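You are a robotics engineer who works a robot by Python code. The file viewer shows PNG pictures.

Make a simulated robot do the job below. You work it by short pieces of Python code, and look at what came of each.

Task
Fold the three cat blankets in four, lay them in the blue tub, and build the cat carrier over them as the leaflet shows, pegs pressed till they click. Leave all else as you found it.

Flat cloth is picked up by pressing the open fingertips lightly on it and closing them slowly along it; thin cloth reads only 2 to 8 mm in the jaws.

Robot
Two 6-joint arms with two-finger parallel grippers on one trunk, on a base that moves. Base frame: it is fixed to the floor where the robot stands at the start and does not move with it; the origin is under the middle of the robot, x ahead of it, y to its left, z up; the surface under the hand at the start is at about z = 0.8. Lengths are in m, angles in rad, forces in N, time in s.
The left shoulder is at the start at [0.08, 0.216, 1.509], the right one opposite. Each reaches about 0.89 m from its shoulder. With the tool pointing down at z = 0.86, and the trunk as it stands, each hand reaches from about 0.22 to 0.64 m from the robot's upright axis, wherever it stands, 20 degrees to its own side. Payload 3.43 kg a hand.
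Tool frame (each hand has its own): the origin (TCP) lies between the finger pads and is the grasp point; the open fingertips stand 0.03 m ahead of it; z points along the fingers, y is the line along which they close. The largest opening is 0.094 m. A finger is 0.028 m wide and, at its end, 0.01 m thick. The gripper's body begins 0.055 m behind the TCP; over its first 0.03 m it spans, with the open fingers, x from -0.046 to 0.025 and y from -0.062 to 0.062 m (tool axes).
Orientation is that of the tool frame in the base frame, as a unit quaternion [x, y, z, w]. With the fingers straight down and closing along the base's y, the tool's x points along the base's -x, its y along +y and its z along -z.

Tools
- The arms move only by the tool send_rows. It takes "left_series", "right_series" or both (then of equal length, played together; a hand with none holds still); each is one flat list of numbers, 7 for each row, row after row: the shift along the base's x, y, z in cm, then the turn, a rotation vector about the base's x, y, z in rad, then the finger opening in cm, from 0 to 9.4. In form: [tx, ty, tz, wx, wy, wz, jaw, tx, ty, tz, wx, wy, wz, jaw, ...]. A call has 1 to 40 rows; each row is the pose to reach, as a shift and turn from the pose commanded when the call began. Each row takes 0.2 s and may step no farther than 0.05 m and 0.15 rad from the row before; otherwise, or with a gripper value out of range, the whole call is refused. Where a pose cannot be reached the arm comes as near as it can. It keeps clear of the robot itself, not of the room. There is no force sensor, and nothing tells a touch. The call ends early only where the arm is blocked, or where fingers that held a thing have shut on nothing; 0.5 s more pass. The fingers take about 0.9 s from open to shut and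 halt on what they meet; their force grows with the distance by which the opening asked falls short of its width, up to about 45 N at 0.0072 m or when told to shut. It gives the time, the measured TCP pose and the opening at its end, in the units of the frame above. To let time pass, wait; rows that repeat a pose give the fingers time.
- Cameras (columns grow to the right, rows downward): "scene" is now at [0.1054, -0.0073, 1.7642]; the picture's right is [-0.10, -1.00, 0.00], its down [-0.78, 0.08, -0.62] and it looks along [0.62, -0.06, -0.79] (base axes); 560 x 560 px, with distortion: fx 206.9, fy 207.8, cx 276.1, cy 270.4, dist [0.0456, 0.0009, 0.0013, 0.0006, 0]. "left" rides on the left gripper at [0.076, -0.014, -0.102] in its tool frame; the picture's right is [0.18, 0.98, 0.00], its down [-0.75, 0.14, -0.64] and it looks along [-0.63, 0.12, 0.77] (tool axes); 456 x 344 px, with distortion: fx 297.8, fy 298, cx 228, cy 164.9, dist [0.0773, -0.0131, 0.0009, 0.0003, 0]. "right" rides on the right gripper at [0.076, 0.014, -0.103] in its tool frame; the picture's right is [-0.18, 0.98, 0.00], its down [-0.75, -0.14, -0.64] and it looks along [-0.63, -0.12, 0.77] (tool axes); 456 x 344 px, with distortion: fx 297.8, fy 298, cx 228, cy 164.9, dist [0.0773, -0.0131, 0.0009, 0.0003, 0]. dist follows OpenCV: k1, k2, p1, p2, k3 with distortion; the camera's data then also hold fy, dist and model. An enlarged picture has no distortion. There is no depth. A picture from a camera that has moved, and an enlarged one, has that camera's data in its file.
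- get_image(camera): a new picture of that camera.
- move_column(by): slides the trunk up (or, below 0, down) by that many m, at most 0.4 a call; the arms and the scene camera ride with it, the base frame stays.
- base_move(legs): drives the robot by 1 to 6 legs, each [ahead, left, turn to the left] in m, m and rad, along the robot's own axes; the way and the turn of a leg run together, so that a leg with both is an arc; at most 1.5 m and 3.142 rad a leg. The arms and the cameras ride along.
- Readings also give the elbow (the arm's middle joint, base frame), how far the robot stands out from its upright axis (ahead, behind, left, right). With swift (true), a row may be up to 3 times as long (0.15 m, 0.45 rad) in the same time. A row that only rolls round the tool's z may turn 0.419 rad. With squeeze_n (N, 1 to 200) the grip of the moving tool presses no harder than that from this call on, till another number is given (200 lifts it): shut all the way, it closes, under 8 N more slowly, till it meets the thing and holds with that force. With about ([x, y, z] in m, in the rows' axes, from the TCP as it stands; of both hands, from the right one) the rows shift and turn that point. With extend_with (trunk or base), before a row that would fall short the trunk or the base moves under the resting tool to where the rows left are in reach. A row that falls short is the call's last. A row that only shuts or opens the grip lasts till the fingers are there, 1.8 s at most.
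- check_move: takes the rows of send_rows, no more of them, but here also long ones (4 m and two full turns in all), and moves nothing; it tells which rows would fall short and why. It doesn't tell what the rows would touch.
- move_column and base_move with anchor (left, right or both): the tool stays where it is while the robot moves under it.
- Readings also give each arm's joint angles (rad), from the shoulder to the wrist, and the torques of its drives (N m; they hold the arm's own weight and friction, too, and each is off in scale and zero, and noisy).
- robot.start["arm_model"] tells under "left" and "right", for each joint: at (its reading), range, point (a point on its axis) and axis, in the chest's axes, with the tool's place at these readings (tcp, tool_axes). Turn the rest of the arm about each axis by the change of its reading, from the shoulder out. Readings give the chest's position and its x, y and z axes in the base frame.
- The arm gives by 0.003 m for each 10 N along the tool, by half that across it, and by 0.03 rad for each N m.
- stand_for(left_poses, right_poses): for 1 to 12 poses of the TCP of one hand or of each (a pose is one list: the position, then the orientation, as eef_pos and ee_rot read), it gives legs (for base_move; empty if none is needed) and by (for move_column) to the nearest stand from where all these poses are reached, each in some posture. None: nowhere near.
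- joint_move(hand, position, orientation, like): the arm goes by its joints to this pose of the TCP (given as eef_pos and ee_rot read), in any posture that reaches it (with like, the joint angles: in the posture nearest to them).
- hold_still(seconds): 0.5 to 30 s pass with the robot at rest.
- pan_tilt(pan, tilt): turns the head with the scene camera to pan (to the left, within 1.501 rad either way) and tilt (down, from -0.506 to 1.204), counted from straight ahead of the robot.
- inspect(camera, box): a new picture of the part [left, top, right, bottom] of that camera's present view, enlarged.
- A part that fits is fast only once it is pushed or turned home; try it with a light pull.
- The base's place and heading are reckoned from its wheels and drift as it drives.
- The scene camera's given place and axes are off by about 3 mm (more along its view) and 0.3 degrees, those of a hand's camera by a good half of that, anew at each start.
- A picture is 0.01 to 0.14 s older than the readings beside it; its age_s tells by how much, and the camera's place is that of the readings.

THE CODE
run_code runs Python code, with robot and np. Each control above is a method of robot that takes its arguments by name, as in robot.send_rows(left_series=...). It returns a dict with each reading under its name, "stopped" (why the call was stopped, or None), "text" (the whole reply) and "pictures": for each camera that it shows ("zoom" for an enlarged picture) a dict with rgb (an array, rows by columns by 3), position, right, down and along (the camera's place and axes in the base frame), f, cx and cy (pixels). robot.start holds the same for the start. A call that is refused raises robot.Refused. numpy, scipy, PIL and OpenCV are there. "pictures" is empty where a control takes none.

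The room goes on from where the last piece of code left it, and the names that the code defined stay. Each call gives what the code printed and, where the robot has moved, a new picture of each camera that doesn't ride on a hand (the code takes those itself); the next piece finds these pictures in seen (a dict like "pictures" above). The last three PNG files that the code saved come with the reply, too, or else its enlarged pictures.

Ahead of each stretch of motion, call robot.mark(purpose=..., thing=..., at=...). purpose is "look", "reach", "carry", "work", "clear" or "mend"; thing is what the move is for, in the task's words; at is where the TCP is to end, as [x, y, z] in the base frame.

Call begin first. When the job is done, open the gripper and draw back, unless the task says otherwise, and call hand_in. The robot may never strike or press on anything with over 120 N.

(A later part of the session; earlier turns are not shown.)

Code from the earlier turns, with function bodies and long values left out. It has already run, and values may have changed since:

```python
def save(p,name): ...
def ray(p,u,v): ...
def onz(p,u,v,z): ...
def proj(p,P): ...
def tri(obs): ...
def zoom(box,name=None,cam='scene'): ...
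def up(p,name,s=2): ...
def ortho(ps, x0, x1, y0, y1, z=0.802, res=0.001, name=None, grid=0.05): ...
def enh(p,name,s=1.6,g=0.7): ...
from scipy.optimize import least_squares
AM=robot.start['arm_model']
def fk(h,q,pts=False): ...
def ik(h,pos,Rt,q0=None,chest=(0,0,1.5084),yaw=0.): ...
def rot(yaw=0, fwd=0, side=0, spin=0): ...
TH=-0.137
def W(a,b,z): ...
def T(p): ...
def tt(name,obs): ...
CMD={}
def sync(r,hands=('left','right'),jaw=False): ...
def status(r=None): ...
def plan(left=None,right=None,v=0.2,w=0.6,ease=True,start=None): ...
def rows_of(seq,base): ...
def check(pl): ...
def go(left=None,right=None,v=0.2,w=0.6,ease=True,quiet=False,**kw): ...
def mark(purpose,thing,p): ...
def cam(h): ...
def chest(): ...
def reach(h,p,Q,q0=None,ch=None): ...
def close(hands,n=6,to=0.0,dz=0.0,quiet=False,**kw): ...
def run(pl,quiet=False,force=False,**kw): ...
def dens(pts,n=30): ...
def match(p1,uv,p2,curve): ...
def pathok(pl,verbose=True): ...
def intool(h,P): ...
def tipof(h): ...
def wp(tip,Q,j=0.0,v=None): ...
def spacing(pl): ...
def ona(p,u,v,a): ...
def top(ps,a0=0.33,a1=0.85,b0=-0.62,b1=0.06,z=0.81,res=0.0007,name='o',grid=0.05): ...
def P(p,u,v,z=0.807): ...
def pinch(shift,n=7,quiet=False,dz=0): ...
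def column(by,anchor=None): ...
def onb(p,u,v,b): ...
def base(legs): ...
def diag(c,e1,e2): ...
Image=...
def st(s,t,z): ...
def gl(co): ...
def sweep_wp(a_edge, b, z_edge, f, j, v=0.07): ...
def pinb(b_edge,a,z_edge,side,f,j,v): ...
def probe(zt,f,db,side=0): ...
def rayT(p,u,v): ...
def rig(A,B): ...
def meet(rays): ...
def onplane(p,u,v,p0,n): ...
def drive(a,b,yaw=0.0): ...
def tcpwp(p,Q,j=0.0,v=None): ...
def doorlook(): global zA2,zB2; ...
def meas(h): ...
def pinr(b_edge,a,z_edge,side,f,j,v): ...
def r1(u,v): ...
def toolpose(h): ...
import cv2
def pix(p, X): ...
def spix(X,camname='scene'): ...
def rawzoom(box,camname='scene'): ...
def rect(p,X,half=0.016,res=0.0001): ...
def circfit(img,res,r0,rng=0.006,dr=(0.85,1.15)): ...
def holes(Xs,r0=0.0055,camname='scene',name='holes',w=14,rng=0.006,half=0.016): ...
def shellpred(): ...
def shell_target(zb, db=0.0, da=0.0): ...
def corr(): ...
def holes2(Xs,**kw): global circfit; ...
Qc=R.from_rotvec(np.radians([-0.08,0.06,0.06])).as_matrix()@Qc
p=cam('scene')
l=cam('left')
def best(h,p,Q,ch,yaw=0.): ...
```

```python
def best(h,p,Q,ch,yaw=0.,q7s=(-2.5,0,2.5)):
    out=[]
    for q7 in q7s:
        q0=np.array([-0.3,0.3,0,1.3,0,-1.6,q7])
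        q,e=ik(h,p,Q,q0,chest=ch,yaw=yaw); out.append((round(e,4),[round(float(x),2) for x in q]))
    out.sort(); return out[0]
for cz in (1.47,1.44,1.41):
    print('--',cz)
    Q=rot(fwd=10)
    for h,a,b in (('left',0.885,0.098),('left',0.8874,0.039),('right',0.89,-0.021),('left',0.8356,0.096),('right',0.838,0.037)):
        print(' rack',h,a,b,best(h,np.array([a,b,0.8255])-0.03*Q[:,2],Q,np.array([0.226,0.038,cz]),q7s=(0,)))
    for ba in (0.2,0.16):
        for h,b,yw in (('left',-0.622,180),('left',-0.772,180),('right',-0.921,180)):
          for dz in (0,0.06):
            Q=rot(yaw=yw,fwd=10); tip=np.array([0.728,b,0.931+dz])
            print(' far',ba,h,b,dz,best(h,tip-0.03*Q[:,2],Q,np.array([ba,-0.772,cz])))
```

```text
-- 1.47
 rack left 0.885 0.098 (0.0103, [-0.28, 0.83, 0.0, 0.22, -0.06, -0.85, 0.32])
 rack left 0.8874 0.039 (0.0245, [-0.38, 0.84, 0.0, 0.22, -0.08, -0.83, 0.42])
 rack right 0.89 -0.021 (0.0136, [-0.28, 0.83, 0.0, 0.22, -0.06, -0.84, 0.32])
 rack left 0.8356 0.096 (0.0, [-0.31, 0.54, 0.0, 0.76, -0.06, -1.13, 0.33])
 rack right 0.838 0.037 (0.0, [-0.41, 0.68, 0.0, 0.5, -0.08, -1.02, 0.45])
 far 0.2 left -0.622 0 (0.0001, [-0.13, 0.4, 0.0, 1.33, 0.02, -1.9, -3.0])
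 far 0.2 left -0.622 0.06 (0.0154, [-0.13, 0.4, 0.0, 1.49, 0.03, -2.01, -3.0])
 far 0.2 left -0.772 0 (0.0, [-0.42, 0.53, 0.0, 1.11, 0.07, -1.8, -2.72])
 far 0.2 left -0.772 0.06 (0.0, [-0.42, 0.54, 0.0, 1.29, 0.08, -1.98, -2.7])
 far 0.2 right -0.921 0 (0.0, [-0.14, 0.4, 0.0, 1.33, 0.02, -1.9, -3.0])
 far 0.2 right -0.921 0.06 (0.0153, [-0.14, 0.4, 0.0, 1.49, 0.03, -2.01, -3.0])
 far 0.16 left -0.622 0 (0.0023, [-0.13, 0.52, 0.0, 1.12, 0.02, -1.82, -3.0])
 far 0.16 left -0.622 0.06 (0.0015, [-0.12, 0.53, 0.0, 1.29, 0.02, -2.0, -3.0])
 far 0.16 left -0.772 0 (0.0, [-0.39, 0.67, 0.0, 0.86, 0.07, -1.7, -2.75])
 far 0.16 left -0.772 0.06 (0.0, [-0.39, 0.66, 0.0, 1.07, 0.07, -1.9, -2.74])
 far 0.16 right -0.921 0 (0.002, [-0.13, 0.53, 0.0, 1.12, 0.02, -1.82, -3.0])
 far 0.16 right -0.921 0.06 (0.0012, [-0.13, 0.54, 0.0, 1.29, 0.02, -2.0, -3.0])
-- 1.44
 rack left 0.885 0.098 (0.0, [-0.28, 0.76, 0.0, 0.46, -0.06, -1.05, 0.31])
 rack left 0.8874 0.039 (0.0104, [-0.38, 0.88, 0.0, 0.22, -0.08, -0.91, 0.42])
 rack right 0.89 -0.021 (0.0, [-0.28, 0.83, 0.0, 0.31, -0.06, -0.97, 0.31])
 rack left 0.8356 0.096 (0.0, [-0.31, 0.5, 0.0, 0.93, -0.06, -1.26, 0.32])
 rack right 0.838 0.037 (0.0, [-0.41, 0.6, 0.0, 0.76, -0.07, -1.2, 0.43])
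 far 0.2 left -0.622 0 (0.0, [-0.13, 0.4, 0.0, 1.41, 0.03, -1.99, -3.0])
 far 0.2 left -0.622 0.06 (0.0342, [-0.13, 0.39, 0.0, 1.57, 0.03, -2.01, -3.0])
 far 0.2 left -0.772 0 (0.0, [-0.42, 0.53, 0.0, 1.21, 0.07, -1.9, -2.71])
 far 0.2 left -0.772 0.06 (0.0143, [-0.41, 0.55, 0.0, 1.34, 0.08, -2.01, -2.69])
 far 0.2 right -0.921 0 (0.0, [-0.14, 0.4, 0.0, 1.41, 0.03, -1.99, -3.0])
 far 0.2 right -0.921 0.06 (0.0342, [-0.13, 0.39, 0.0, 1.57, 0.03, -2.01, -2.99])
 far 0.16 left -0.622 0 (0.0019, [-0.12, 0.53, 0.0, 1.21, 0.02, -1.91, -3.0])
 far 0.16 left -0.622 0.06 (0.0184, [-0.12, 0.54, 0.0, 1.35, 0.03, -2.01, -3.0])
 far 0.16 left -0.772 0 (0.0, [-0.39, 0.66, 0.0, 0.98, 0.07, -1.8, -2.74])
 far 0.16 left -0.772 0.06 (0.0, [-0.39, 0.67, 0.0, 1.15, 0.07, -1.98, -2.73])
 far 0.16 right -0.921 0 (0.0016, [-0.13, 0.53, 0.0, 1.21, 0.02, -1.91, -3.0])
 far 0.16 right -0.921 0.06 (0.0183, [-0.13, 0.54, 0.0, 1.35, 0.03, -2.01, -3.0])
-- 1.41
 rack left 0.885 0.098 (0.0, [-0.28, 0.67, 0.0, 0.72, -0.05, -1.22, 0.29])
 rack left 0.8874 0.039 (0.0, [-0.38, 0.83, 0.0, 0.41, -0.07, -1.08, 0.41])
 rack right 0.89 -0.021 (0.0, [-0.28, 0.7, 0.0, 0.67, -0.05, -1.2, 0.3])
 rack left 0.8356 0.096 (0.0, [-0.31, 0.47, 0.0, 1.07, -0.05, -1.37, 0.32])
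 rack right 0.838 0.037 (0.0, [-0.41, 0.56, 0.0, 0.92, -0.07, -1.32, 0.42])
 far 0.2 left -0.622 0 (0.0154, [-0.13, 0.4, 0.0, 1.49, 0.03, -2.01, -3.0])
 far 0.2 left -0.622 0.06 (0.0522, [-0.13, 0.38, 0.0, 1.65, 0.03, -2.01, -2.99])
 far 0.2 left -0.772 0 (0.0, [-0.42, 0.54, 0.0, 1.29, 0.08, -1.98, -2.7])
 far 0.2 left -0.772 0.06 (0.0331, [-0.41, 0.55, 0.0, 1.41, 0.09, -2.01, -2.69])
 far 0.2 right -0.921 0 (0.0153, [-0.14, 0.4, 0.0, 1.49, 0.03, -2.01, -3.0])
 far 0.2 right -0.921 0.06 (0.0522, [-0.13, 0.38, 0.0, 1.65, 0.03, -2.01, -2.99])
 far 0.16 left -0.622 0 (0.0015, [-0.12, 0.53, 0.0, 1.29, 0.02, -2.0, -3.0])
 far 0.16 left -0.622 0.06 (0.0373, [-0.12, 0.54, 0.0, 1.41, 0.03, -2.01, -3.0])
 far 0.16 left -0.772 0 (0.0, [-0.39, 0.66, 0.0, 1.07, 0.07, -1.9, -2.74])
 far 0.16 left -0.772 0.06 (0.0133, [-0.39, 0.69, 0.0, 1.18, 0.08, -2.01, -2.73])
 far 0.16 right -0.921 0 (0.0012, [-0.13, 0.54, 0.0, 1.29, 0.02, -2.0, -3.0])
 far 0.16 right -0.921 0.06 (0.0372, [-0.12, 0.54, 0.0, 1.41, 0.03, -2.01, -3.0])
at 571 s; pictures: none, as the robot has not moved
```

```python
p0,Qh,_=CMD['left']; p0=p0.copy()
c,_y=chest()
pL=np.array([c[0]+0.50,c[1]+0.16,1.19]); pR=np.array([c[0]+0.50,c[1]-0.20,1.19])
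Qt=rot(fwd=30)
print(reach('left',pL,Qt),reach('right',pR,Qt))
up=p0+[0,0,0.002]
pl1=plan(left=[(up,Qh,0.024),(up+[0,0,0.001],Qh,0.033),(up+[0,0,0.001],Qh,0.033)],v=0.05,ease=False)
mark('clear','carrier top',up-0.075*Qh[:,2])
run(pl1)
l=cam('left'); enh(l,'l',2,1.0)
```

```text
(array([-0.172 ,  0.1345,  0.    ,  2.2876, -0.0913, -1.9041,  0.1205]), 7.350699458929304e-08) (array([-0.0505,  0.1259,  0.    ,  2.2999, -0.026 , -1.903 ,  0.0342]), 1.0855267604577828e-09)
left at [ 0.5739 -0.7742  1.0986] err [0.9 0.7 0.1] rot err 0.003 jaw 0.0327 q [-0.41  0.42  0.    1.57 -0.17 -1.6   1.95] tq [ 2.8 17.1 -0.1  7.  -0.2  0.6  0. ]
right at [ 0.4133 -1.0479  1.1078] err [-0.7 -0.2  0.2] rot err 0.000 jaw 0.0502 q [ 0.11 -0.02  0.    2.22  0.04 -1.9  -0.09] tq [-0.8  7.2 -0.6  6.8  0.1  0.4 -0.1]
t 573.2 stopped None chest [-0.0362 -0.7985  1.5068]
at 573 s; pictures: scene, l.png
```

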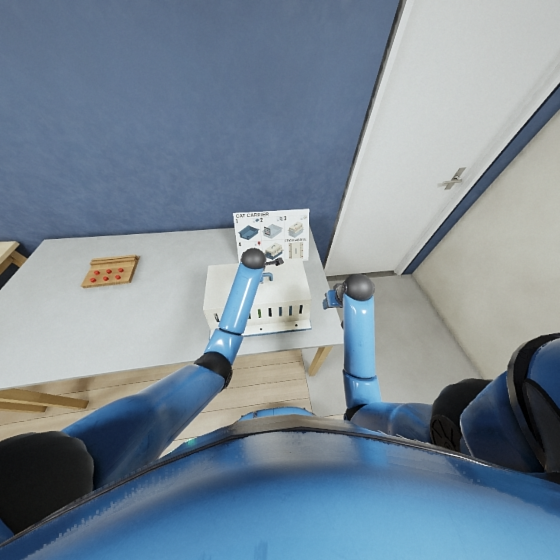

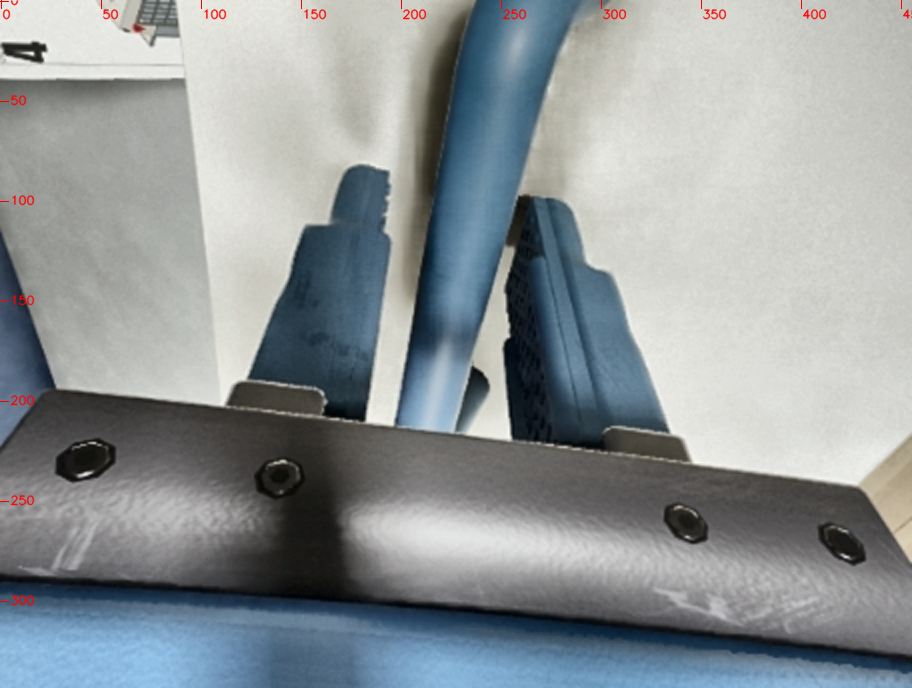

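```python
p1=CMD['left'][0].copy()
pl=plan(left=[(p1-0.06*Qh[:,2],Qh,0.033,0.12),(pL,Qt,0.04)],right=[(CMD['right'][0]+[0.01,0,0.035],rot(fwd=22),0.047),(pR,Qt,0.04)],v=0.25,w=0.9)
print(pathok(pl))
mark('clear','carrier top',pL)
run(pl)
p=cam('scene')
z=zoom([228,203,316,270],None); enh(z,'leaf',2,1.0)
z=zoom([195,250,325,350],None); enh(z,'car',2,1.0)
```

```text
left 17 worst 0.0000 end [-0.17  0.14  0.    2.29 -0.09 -1.9   0.12] min [-0.44  0.14  0.    1.59 -0.22 -1.91  0.12] max [-0.17  0.42  0.    2.29 -0.09 -1.61  1.95]
right 17 worst 0.0000 end [-0.05  0.13  0.    2.3  -0.03 -1.9   0.03] min [-0.05 -0.01  0.    2.22 -0.03 -1.95 -0.09] max [ 0.11  0.13  0.    2.31  0.04 -1.9   0.03]
None
left at [ 0.4653 -0.6378  1.19  ] err [0.7 0.5 0. ] rot err 0.005 jaw 0.0386 q [-0.17  0.14  0.    2.29 -0.09 -1.9   0.12] tq [ 2.8 10.7  0.   5.5 -0.2  0.7  0. ]
right at [ 0.4645 -0.9976  1.1903] err [-0.1  0.7  0.3] rot err 0.005 jaw 0.0402 q [-0.05  0.13  0.    2.3  -0.03 -1.9   0.03] tq [-0.8  9.2 -0.5  6.2  0.1  0.6 -0. ]
t 577.8 stopped None chest [-0.0361 -0.7984  1.5068]
at 578 s; pictures: scene, leaf.png, car.png
```

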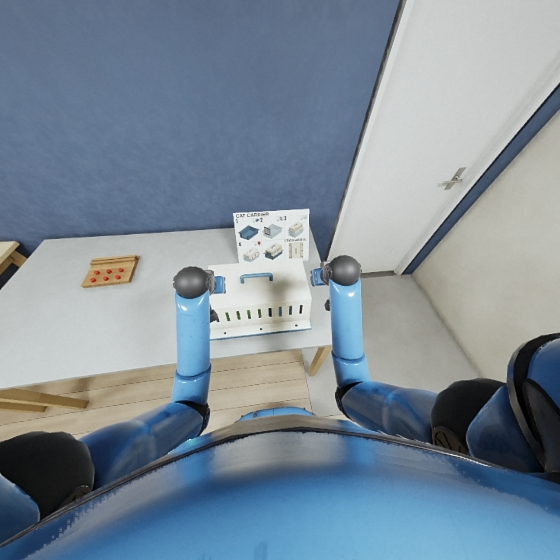

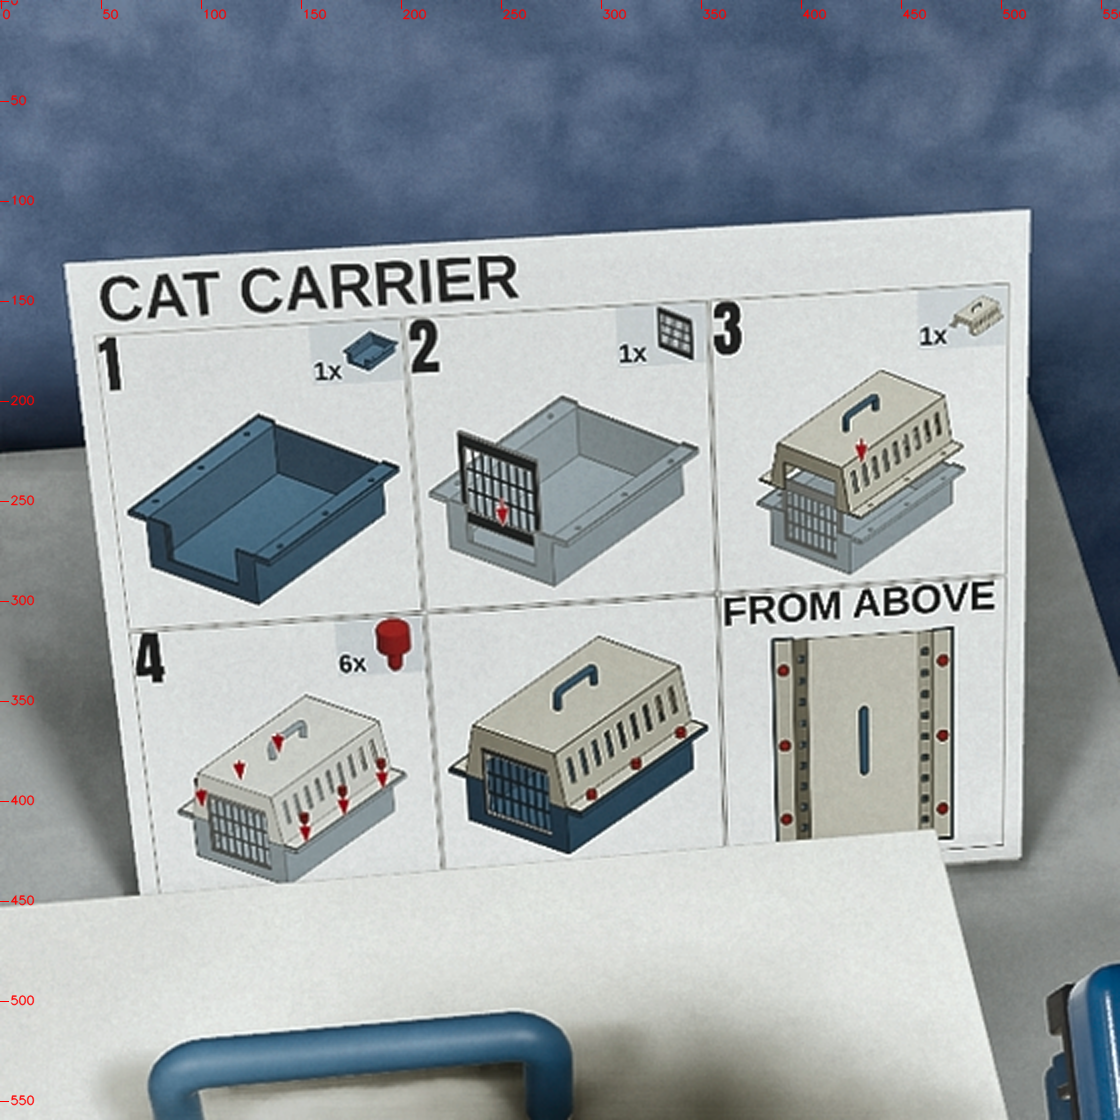

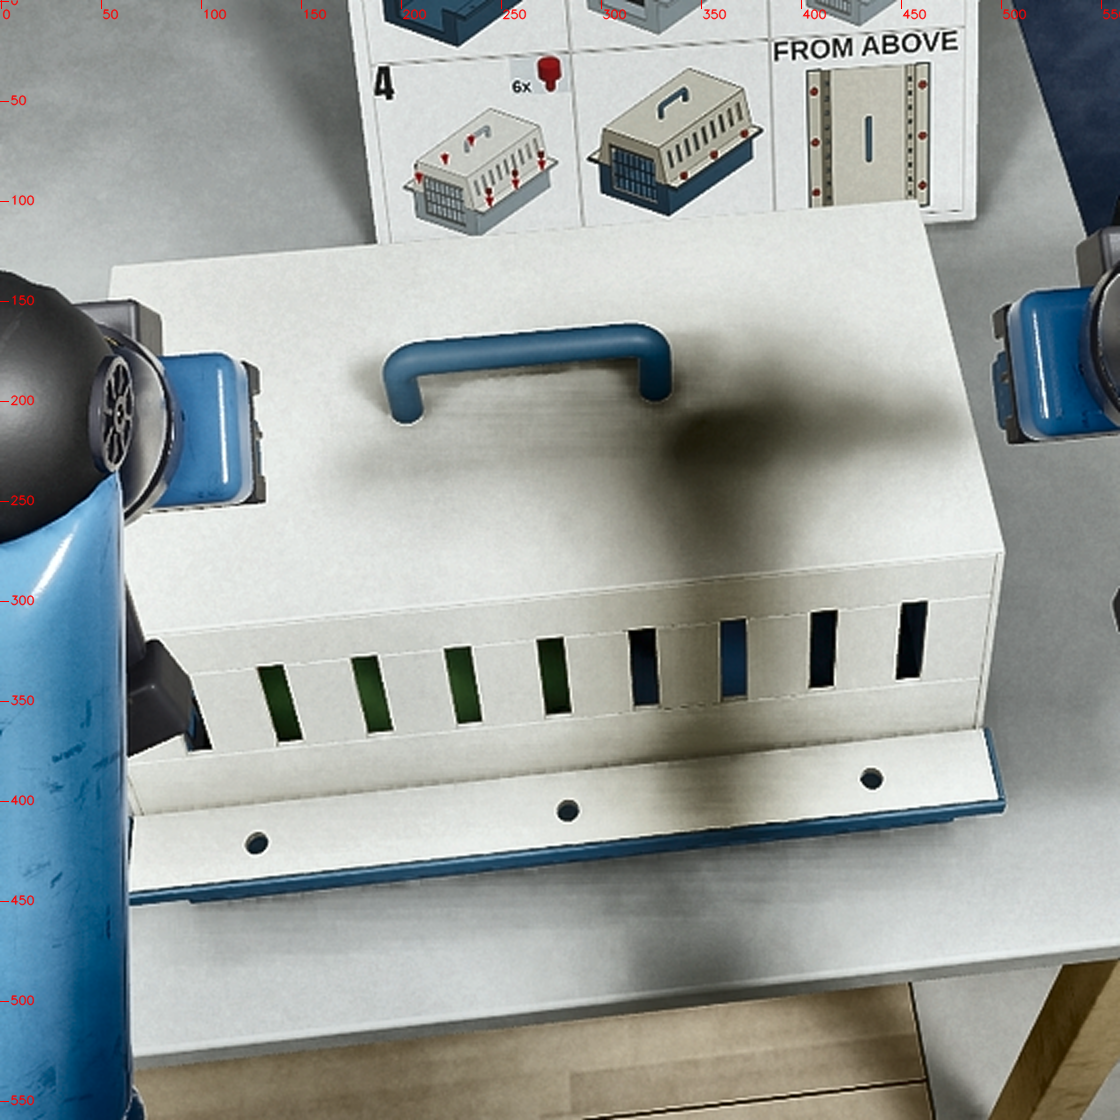

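```python
z=rawzoom([250,236,266,252],'scene'); enh(z,'pegicon',1,1.0)
Hn=holes([(0.4184,-0.6261,0.926),(0.4204,-0.7756,0.926),(0.4223,-0.9249,0.926)],name='holes'); print(Hn)
z=zoom([195,250,325,350],None)
for nm,u,v in (('farL',56,133),('farR',459.5,100),('nearR',502,275)):
    print(nm,P(z,u,v,1.055))
print(P(z,256,297.5,1.055),P(z,100,313,1.055))
```

```text
[[ 0.4179 -0.6265  0.926 ]
 [ 0.4199 -0.7763  0.926 ]
 [ 0.4218 -0.9262  0.926 ]]
farL [ 0.6784 -0.5641  1.055 ]
farR [ 0.6829 -0.9829  1.055 ]
nearR [ 0.4696 -0.9846  1.055 ]
[ 0.4681 -0.7615  1.055 ] [ 0.466  -0.6241  1.055 ]
at 578 s; pictures: pegicon.png, holes.png
```

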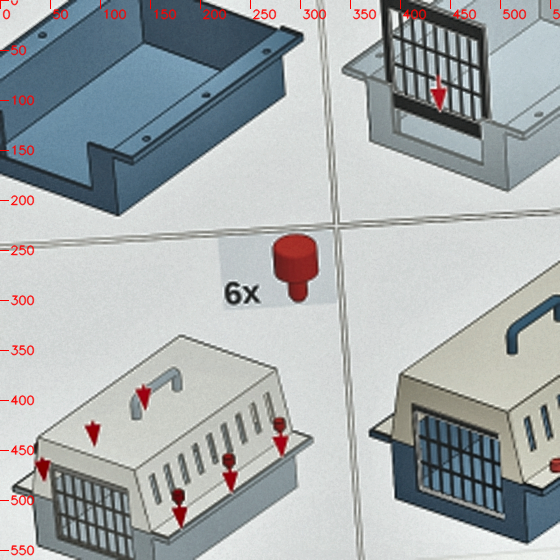

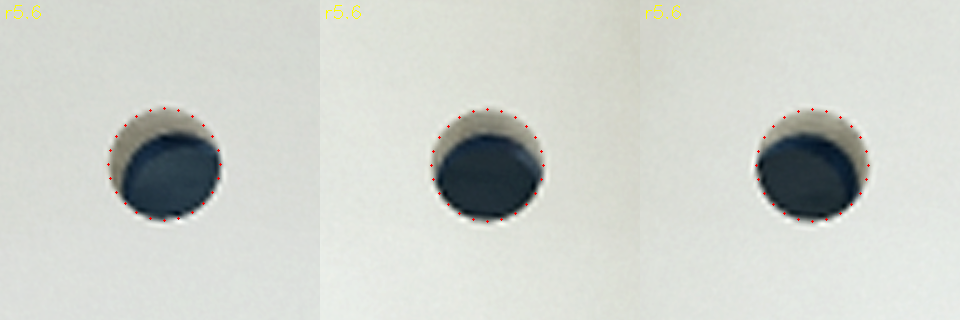

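```python
mark('reach','pegs',(0.88,0.098,0.855))
drive(0.215,0.04)
column(-0.125)
p=cam('scene'); enh(p,'sc',2,1.0)
```

```text
left at [0.707  0.1975 1.1899] err [0. 0. 0.] rot err 0.000 jaw 0.0386 q [-0.17  0.14  0.    2.29 -0.09 -1.9   0.12] tq [ 2.8 10.5 -0.1  5.5 -0.1  0.7  0. ]
right at [ 0.7099 -0.1623  1.1901] err [0. 0. 0.] rot err 0.000 jaw 0.0402 q [-0.05  0.13  0.    2.3  -0.03 -1.9   0.03] tq [-1.3  9.1 -0.3  6.1 -0.1  0.5 -0.1]
t 583.1 stopped None chest [0.2073 0.0319 1.5068]
[0.2103, 0.0037, -0.127] (array([0.2073, 0.0319, 1.5068]), np.float64(0.008750354889718481))
stopped None
left at [0.7069 0.1971 1.0656] err [-0.  -0.4  0.7] rot err 0.000 jaw 0.0386 q [-0.17  0.14  0.    2.29 -0.09 -1.91  0.12] tq [ 2.7 10.1 -0.1  5.3 -0.1  0.8  0. ]
right at [ 0.71   -0.1629  1.0659] err [ 0.1 -0.6  0.8] rot err 0.002 jaw 0.0402 q [-0.05  0.13  0.    2.3  -0.03 -1.9   0.03] tq [-1.1  9.1 -0.6  5.7  0.   0.6 -0. ]
t 585.2 stopped None chest [0.2072 0.0317 1.3818]
at 585 s; pictures: scene, sc.png
```

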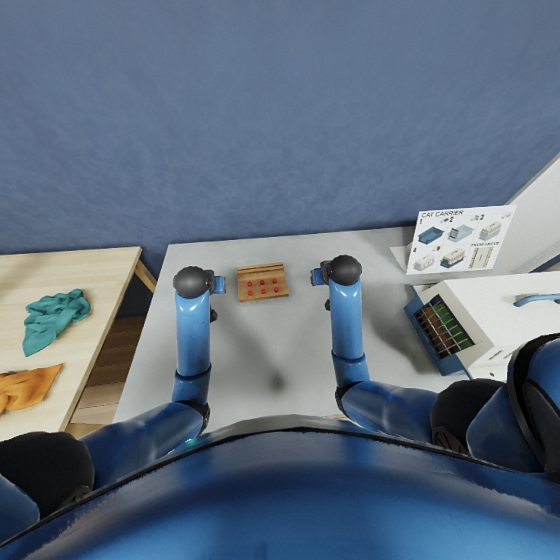

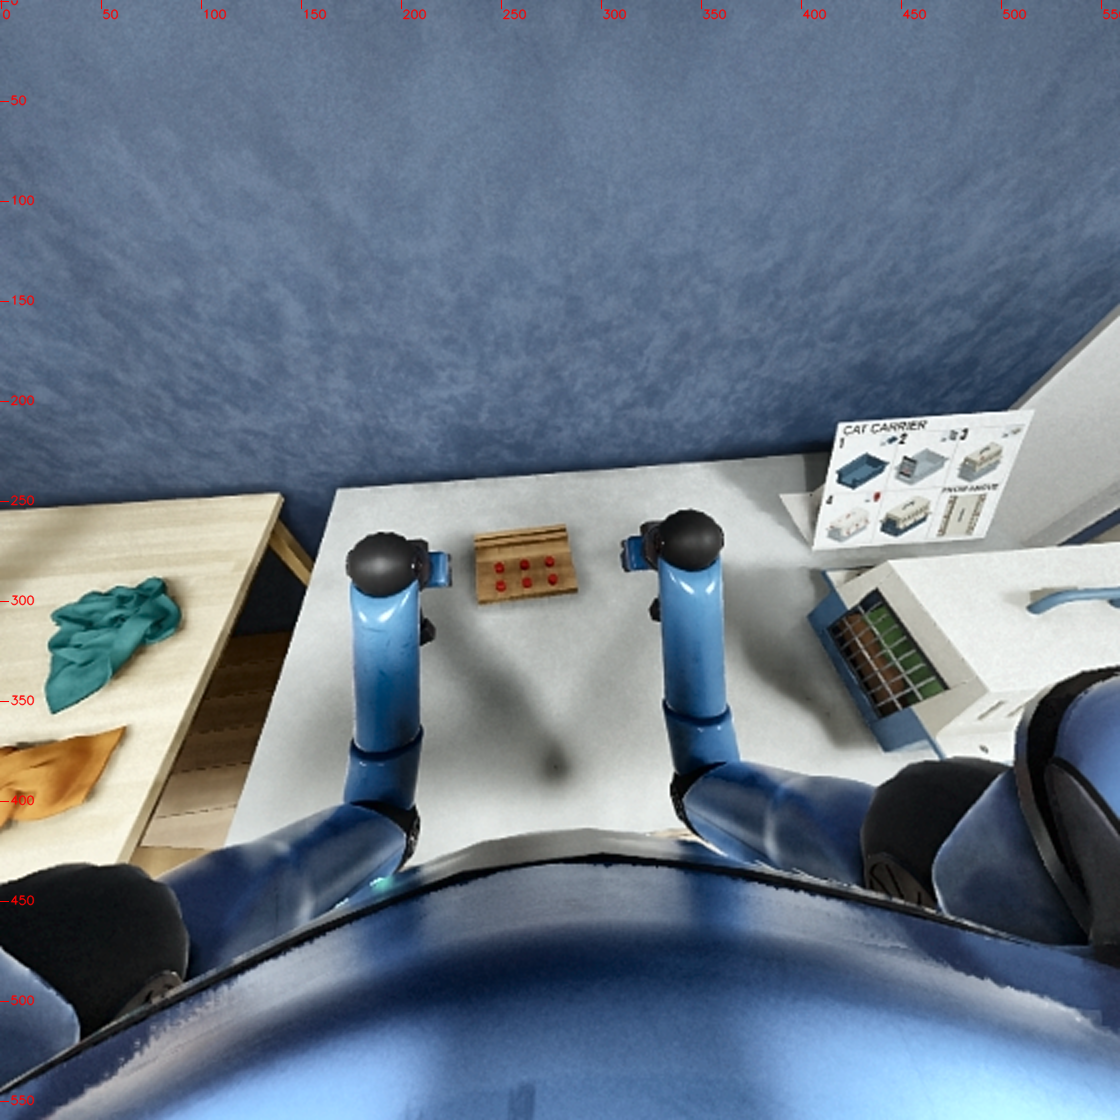

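```python
z=zoom([395,270,495,390],None); enh(z,'car',2,1.0)
zr=zoom([232,255,294,307],None); enh(zr,'rack',2,1.0)
l=cam('left'); r=cam('right')
Image.fromarray(np.hstack([l['rgb'],r['rgb']])).save('hands.png')
```

```text
at 585 s; pictures: car.png, rack.png, hands.png
```

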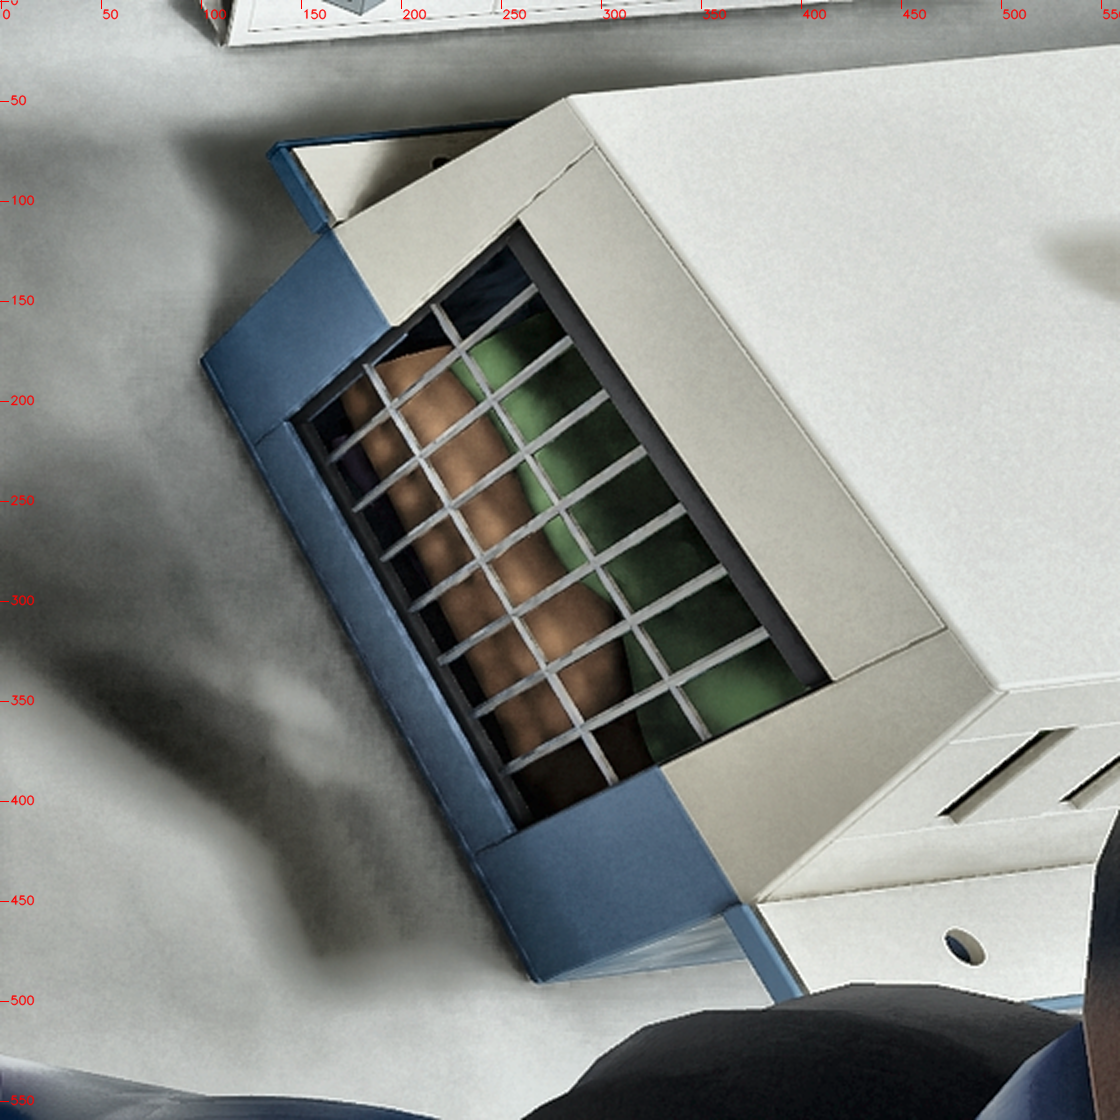

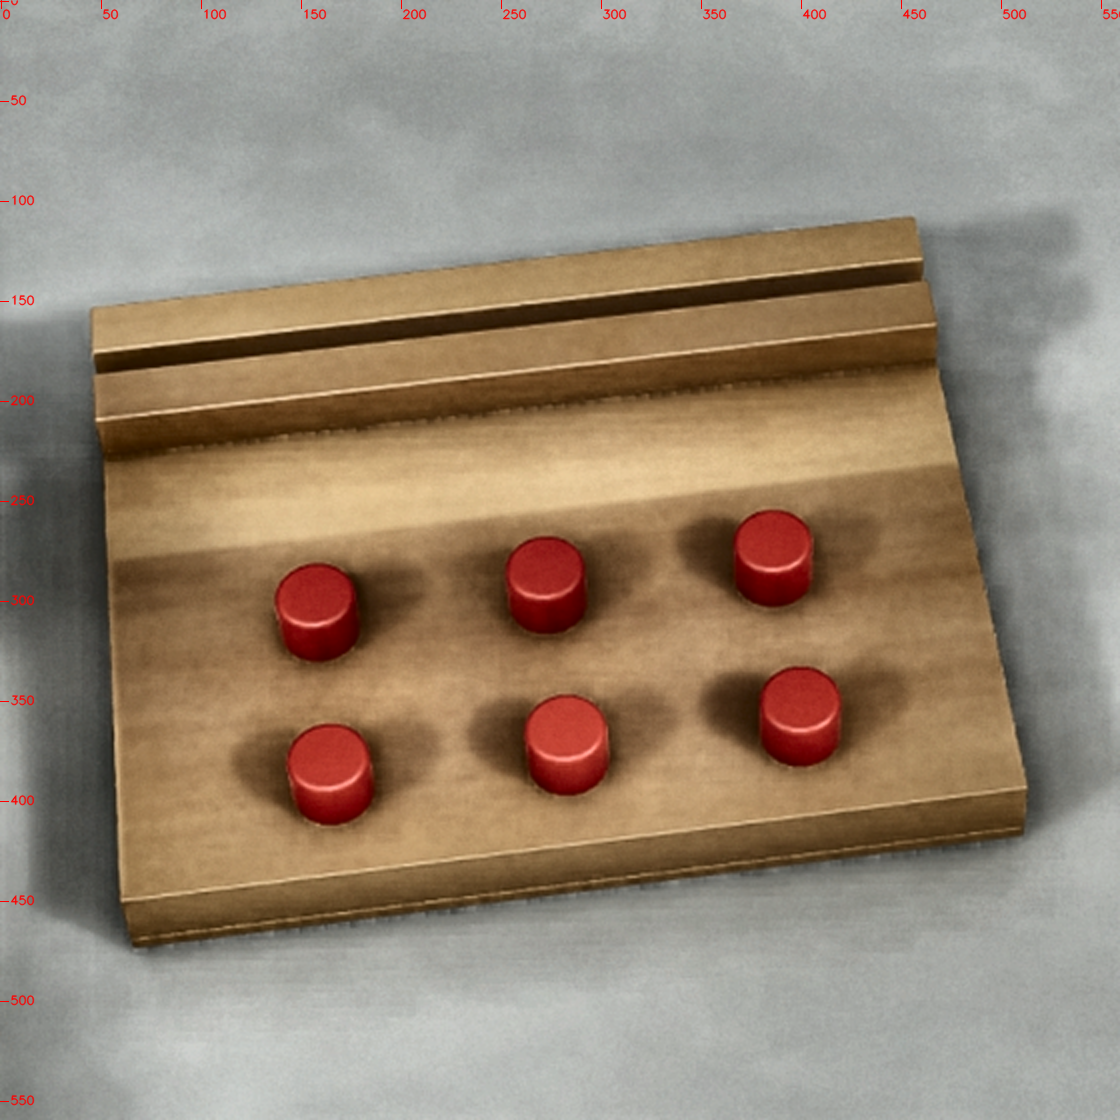

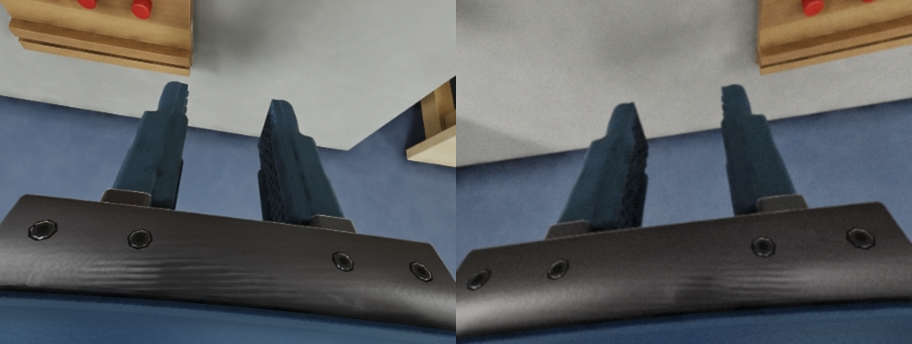

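```python
def redmask(p,thr=0.38):
    f=cv2.GaussianBlur(p['rgb'].astype(np.float32),(0,0),1.0)
    rr=(f[...,0]-f[...,1])/(f[...,0]+f[...,1]+8)
    return rr>thr, rr
def cyl_pts(top,ax,r,h,n=48):
    ax=np.array(ax,float); ax/=np.linalg.norm(ax); e1=np.cross(ax,[0,1,0.01]); e1/=np.linalg.norm(e1); e2=np.cross(ax,e1)
    t=np.linspace(0,2*np.pi,n,endpoint=False); c=r*(np.outer(np.cos(t),e1)+np.outer(np.sin(t),e2))
    return np.vstack([top+c,top-h*ax+c])
def pixs(p,X):
    c_,s_=np.cos(TH),np.sin(TH); X=np.atleast_2d(X)
    Pw=np.stack([X[:,0]*c_-X[:,1]*s_,X[:,0]*s_+X[:,1]*c_,X[:,2]],-1)-np.array(p['position'])
    zc=Pw@np.array(p['along']); return np.stack([p['cx']+p['f']*(Pw@np.array(p['right']))/zc,p['cy']+p['f']*(Pw@np.array(p['down']))/zc],-1)
DIRS=np.stack([np.cos(np.linspace(0,2*np.pi,36,endpoint=False)),np.sin(np.linspace(0,2*np.pi,36,endpoint=False))],-1)
def blob_support(p,X,thr=0.38):
    m,_=redmask(p,thr); m=cv2.morphologyEx(m.astype(np.uint8),cv2.MORPH_CLOSE,np.ones((7,7),np.uint8))
    n,lab,st,ce=cv2.connectedComponentsWithStats(m); u=pixs(p,X)[0]
    ids=[i for i in range(1,n) if st[i,4]>150]; i=min(ids,key=lambda i:np.linalg.norm(ce[i]-u))
    yy,xx=np.nonzero(lab==i); return (np.stack([xx,yy],-1)@DIRS.T).max(0)+0.5
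def fitpeg(pics,X0,free='ab',r=0.0105,h=0.0145,thr=0.38):
    X0=np.array(X0,float); S=[blob_support(p,X0-[0,0,h/2],thr) for p in pics]
    def un(x):
        d=dict(a=X0[0],b=X0[1],z=X0[2],r=r,h=h)
        for k,v in zip(free,x): d[k]+=v
        return d
    def f(x):
        d=un(x); C=cyl_pts(np.array([d['a'],d['b'],d['z']]),[0,0,1],d['r'],d['h'],96)
        return np.concatenate([((pixs(p,C)@DIRS.T).max(0)-s)*np.linalg.norm(W(*X0)-np.array(p['position']))/p['f']*1000 for p,s in zip(pics,S)])
    s=least_squares(f,np.zeros(len(free)),x_scale=0.001,loss='soft_l1',f_scale=0.3); d=un(s.x)
    return np.array([d[k] for k in 'abzrh']),float(np.sqrt(np.mean(s.fun**2)))
PG={}
for nm,u,v in (('FL',158,297),('FM',272,284),('FR',386,270),('NL',165,378),('NM',283,363),('NR',399,349)):
    X=P(zr,u,v,0.8345); s,e=fitpeg([zr],X,'abrh'); PG[nm]=s[:3]; print(nm,X,np.round(s,4),round(e,2))
m,rr=redmask(zr); Image.fromarray((np.clip(rr,0,1)*255).astype(np.uint8)).save('rr.png')
print('front top',P(zr,61,450,0.82),P(zr,512,392,0.82),'front bottom',P(zr,66,473,0.8005),P(zr,511,417,0.8005))
```

```text
FL [0.8779 0.1016 0.8345] [0.8775 0.1021 0.8345 0.0105 0.0147] 0.14
FM [0.881  0.042  0.8345] [0.881  0.042  0.8345 0.0105 0.0149] 0.12
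FR [ 0.8848 -0.0182  0.8345] [ 0.8843 -0.0181  0.8345  0.0106  0.0143] 0.12
NL [0.8278 0.0985 0.8345] [0.8273 0.0992 0.8345 0.0106 0.0143] 0.1
NM [0.8315 0.0387 0.8345] [0.8308 0.0391 0.8345 0.0105 0.0145] 0.12
NR [ 0.8348 -0.0207  0.8345] [ 0.8341 -0.021   0.8345  0.0106  0.0141] 0.11
front top [0.7991 0.1521 0.82  ] [ 0.8132 -0.0769  0.82  ] front bottom [0.797  0.1523 0.8005] [ 0.8101 -0.0769  0.8005]
at 585 s; pictures: rr.png
```

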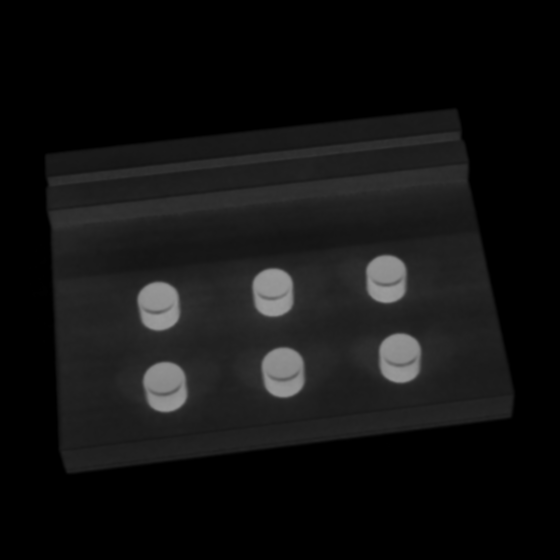

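```python
Qp=rot(fwd=10)
tl=np.array([0.871,0.103,0.872]); tr=np.array([0.872,-0.055,0.885])
for h,t in (('left',tl),('right',tr),('left',[0.875,0.102,0.828]),('right',[0.882,-0.018,0.828])): print(reach(h,np.array(t)-0.03*Qp[:,2],Qp))
pl=plan(left=[wp(tl,Qp,0.04)],right=[wp(tr,Qp,0.04)],v=0.25)
pathok(pl)
mark('reach','pegs',tl-0.03*Qp[:,2]); run(pl)
l=cam('left'); r=cam('right')
Image.fromarray(np.hstack([l['rgb'],r['rgb']])).resize((1824,688)).save('hands.png')
```

```text
(array([-0.2686,  0.6342,  0.    ,  1.0253, -0.0448, -1.4912,  0.2599]), 1.1875462975746758e-09)
(array([-0.2234,  0.6098,  0.    ,  1.109 , -0.0398, -1.5492,  0.2295]), 2.3292443833774005e-12)
(array([-0.2685,  0.6723,  0.    ,  0.8186, -0.046 , -1.3228,  0.2675]), 1.9810174728841095e-09)
(array([-0.2819,  0.7145,  0.    ,  0.7414, -0.0517, -1.2893,  0.3008]), 5.6571873343855636e-14)
left 8 worst 0.0000 end [-0.27  0.63  0.    1.03 -0.04 -1.49  0.26] min [-0.27  0.15  0.    1.03 -0.09 -1.89  0.13] max [-0.17  0.63  0.    2.25 -0.04 -1.49  0.26]
right 8 worst 0.0000 end [-0.22  0.61  0.    1.11 -0.04 -1.55  0.23] min [-0.22  0.14  0.    1.11 -0.06 -1.89  0.04] max [-0.07  0.61  0.    2.27 -0.04 -1.55  0.23]
left at [0.8659 0.1025 0.9019] err [ 0.1 -0.5  0.4] rot err 0.005 jaw 0.0386 q [-0.27  0.63  0.    1.03 -0.05 -1.49  0.26] tq [ 2.8 19.4 -0.2  7.2 -0.1  0.3  0. ]
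right at [ 0.8661 -0.0552  0.9147] err [-0.7 -0.2  0.2] rot err 0.005 jaw 0.0402 q [-0.22  0.61  0.    1.12 -0.04 -1.55  0.22] tq [-0.4 17.4 -0.8  7.8  0.1  0.2 -0.1]
t 587.4 stopped None chest [0.2071 0.0317 1.3818]
at 587 s; pictures: scene, hands.png
```

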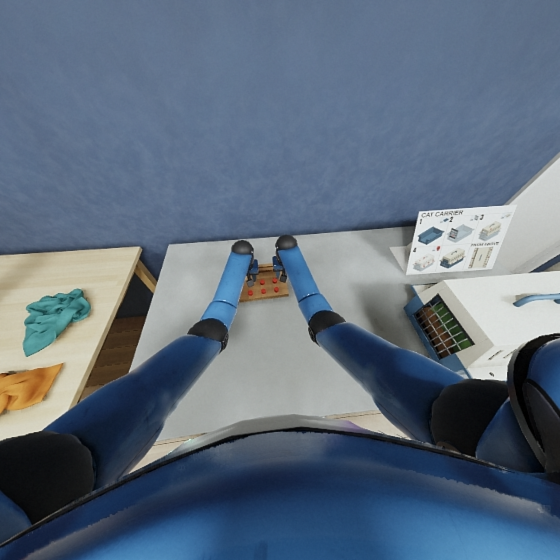

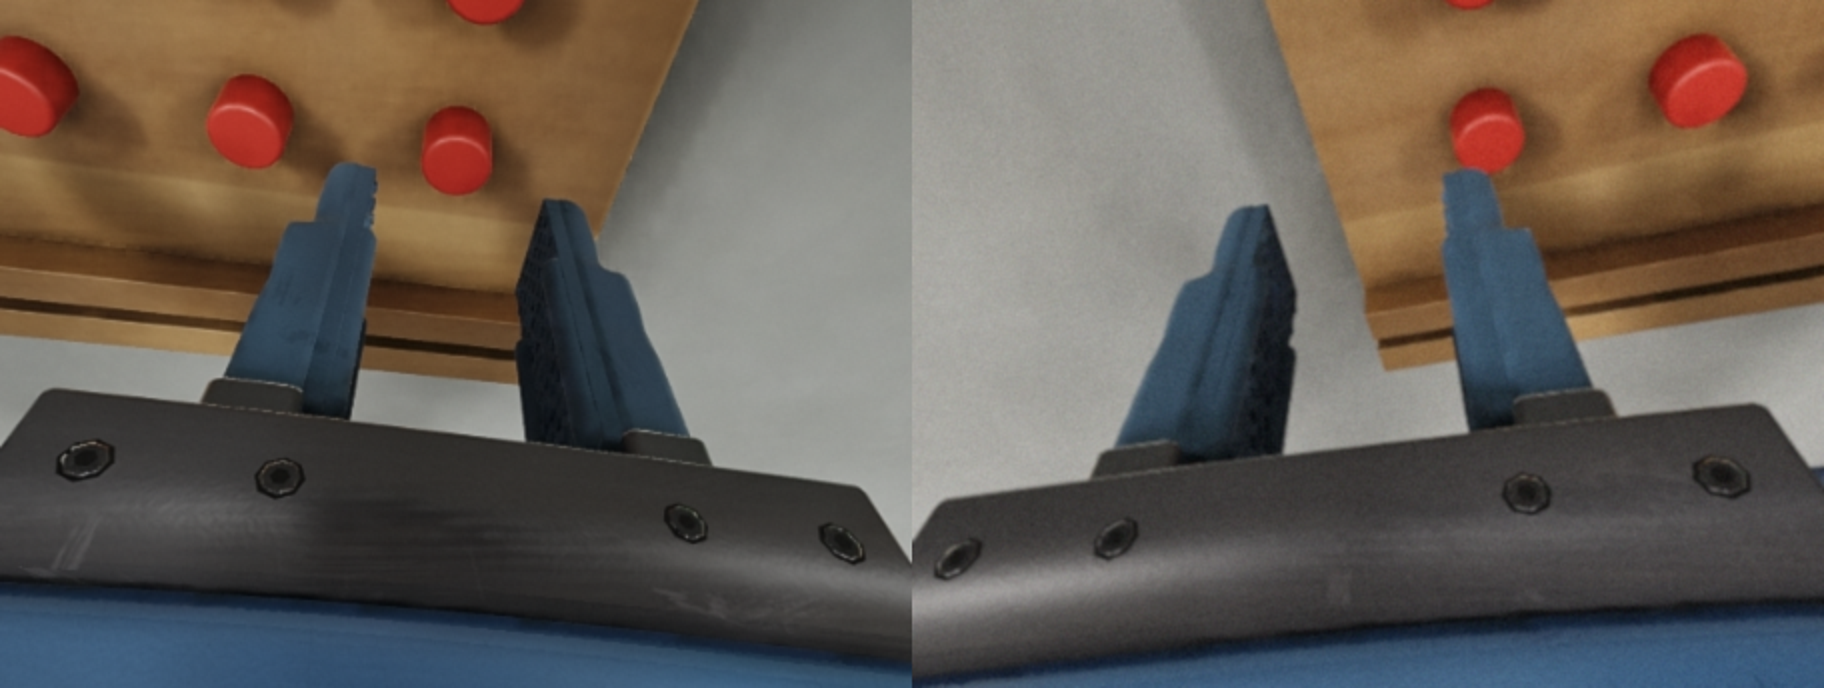

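```python
def zat(X,h,w=40):
    u=spix(X,h); Wd,Ht=(456,344) if h!='scene' else (560,560)
    b=[max(0,u[0]-w),max(0,u[1]-w*0.75),min(Wd,u[0]+w),min(Ht,u[1]+w*0.75)]
    return rawzoom(b,h)
zl=zat(PG['FM']-[0,0,0.005],'left'); zrr=zat(PG['FM']-[0,0,0.005],'right')
zl2=zat(PG['FL']-[0,0,0.005],'left'); zr2=zat(PG['FR']-[0,0,0.005],'right')
print('FM L+R',fitpeg([zl,zrr],PG['FM'],'abzrh'))
print('FM all',fitpeg([zl,zrr,zr],PG['FM'],'abzrh'))
for z0 in (0.8345,0.837,0.8395):
    a_=fitpeg([zl],[*PG['FM'][:2],z0],'abrh'); b_=fitpeg([zl2],[*PG['FL'][:2],z0],'abrh')
    c_=fitpeg([zrr],[*PG['FM'][:2],z0],'abrh'); d_=fitpeg([zr2],[*PG['FR'][:2],z0],'abrh')
    print(z0,'L: FM',a_[0],'FL',b_[0],np.linalg.norm(a_[0][:2]-b_[0][:2]).round(4)); print('      R: FM',c_[0],'FR',d_[0],np.linalg.norm(c_[0][:2]-d_[0][:2]).round(4))
    print('      scene FM',fitpeg([zr],[*PG['FM'][:2],z0],'abrh')[0])
Image.fromarray(np.vstack([np.hstack([zl['rgb'],zrr['rgb']]),np.hstack([zl2['rgb'],zr2['rgb']])])).save('z.png')
```

```text
FM L+R (array([0.881 , 0.0419, 0.8388, 0.0105, 0.015 ]), 0.914566999100879)
FM all (array([0.8803, 0.0418, 0.838 , 0.0104, 0.0157]), 1.1365112507994832)
0.8345 L: FM [0.8825 0.0408 0.8345 0.0107 0.0156] FL [0.8789 0.1029 0.8345 0.0108 0.0152] 0.0622
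      R: FM [0.8848 0.0445 0.8345 0.0108 0.0157] FR [ 0.8879 -0.0181  0.8345  0.0108  0.0154] 0.0627
      scene FM [0.881  0.042  0.8345 0.0105 0.0149]
0.837 L: FM [0.8807 0.0416 0.837  0.0106 0.0153] FL [0.8772 0.1026 0.837  0.0106 0.015 ] 0.0612
      R: FM [0.8832 0.0432 0.837  0.0107 0.0154] FR [ 0.8862 -0.0184  0.837   0.0107  0.0152] 0.0617
      scene FM [0.8792 0.042  0.837  0.0104 0.0149]
0.8395 L: FM [0.8789 0.0423 0.8395 0.0104 0.0151] FL [0.8755 0.1024 0.8395 0.0105 0.0147] 0.0602
      R: FM [0.8815 0.042  0.8395 0.0105 0.0152] FR [ 0.8845 -0.0188  0.8395  0.0105  0.015 ] 0.0608
      scene FM [0.8775 0.0419 0.8395 0.0104 0.0148]
at 587 s; pictures: z.png
```

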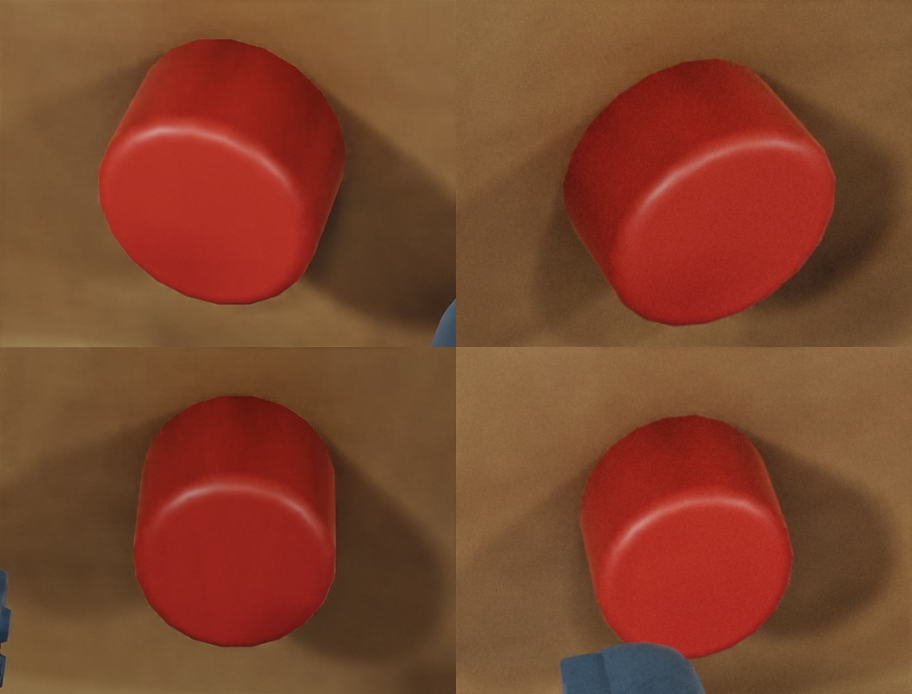

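```python
for cz in (1.382,1.508):
  for ba in (0.0,-0.06,-0.12,-0.18):
    print(cz,ba,[best('left',np.array([0.419,-0.626,z])-0.03*Qp[:,2],Qp,np.array([ba,-0.776,cz]),q7s=(0,)) for z in (0.932,0.98)])
```

```text
1.382 0.0 [(0.0, [-0.22, -0.05, 0.0, 2.2, -0.04, -1.99, 0.2]), (0.0224, [-0.22, -0.04, 0.0, 2.32, -0.04, -2.01, 0.19])]
1.382 -0.06 [(0.0, [-0.18, 0.11, 0.0, 2.02, -0.03, -1.96, 0.17]), (0.0177, [-0.18, 0.13, 0.0, 2.13, -0.04, -2.01, 0.16])]
1.382 -0.12 [(0.0, [-0.16, 0.26, 0.0, 1.82, -0.03, -1.91, 0.14]), (0.0073, [-0.16, 0.3, 0.0, 1.91, -0.03, -2.01, 0.14])]
1.382 -0.18 [(0.0, [-0.14, 0.41, 0.0, 1.59, -0.02, -1.83, 0.13]), (0.0, [-0.14, 0.46, 0.0, 1.67, -0.03, -1.96, 0.12])]
1.508 0.0 [(0.0, [-0.22, -0.14, 0.0, 1.89, -0.04, -1.58, 0.21]), (0.0, [-0.22, -0.12, 0.0, 2.02, -0.04, -1.73, 0.21])]
1.508 -0.06 [(0.0, [-0.18, 0.02, 0.0, 1.72, -0.03, -1.57, 0.18]), (0.0, [-0.18, 0.04, 0.0, 1.85, -0.03, -1.72, 0.17])]
1.508 -0.12 [(0.0, [-0.16, 0.19, 0.0, 1.51, -0.03, -1.53, 0.15]), (0.0, [-0.16, 0.2, 0.0, 1.65, -0.03, -1.67, 0.15])]
1.508 -0.18 [(0.0, [-0.14, 0.36, 0.0, 1.26, -0.02, -1.45, 0.14]), (0.0, [-0.14, 0.37, 0.0, 1.41, -0.02, -1.6, 0.13])]
at 587 s; pictures: none, as the robot has not moved
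```

```python
FL=np.array([0.8752,0.1024,0.840]); FR=np.array([0.8836,-0.0189,0.8405])
g=np.array([FL[0]+0.001,FL[1],0.830])
mark('reach','peg',g-0.03*Qp[:,2])
run(plan(left=[wp(g,Qp,0.036)],v=0.08))
pt,Qm=toolpose('left'); print('tip',pt+0.03*Qm[:,2])
z1=zat(FL-[0,0,0.005],'left',60); print(fitpeg([z1],FL,'ab',r=0.0104,h=0.015)); enh(z1,'z1',2,1.0)
```

```text
left at [0.8708 0.1024 0.8593] err [-0.2 -0.  -0.2] rot err 0.006 jaw 0.0356 q [-0.27  0.67  0.    0.82 -0.05 -1.33  0.27] tq [ 2.8 20.9 -0.1  6.3 -0.1  0.4  0. ]
right at [ 0.8663 -0.0553  0.9145] err [-0.5 -0.3 -0. ] rot err 0.005 jaw 0.0402 q [-0.22  0.61  0.    1.12 -0.04 -1.55  0.22] tq [-0.6 17.9 -0.8  7.1 -0.   0.2 -0. ]
t 589.0 stopped None chest [0.2075 0.0317 1.3817]
tip [0.8759 0.1025 0.8297]
(array([0.8749, 0.1024, 0.84  , 0.0104, 0.015 ]), 0.5008288737640668)
at 589 s; pictures: scene, z1.png
```

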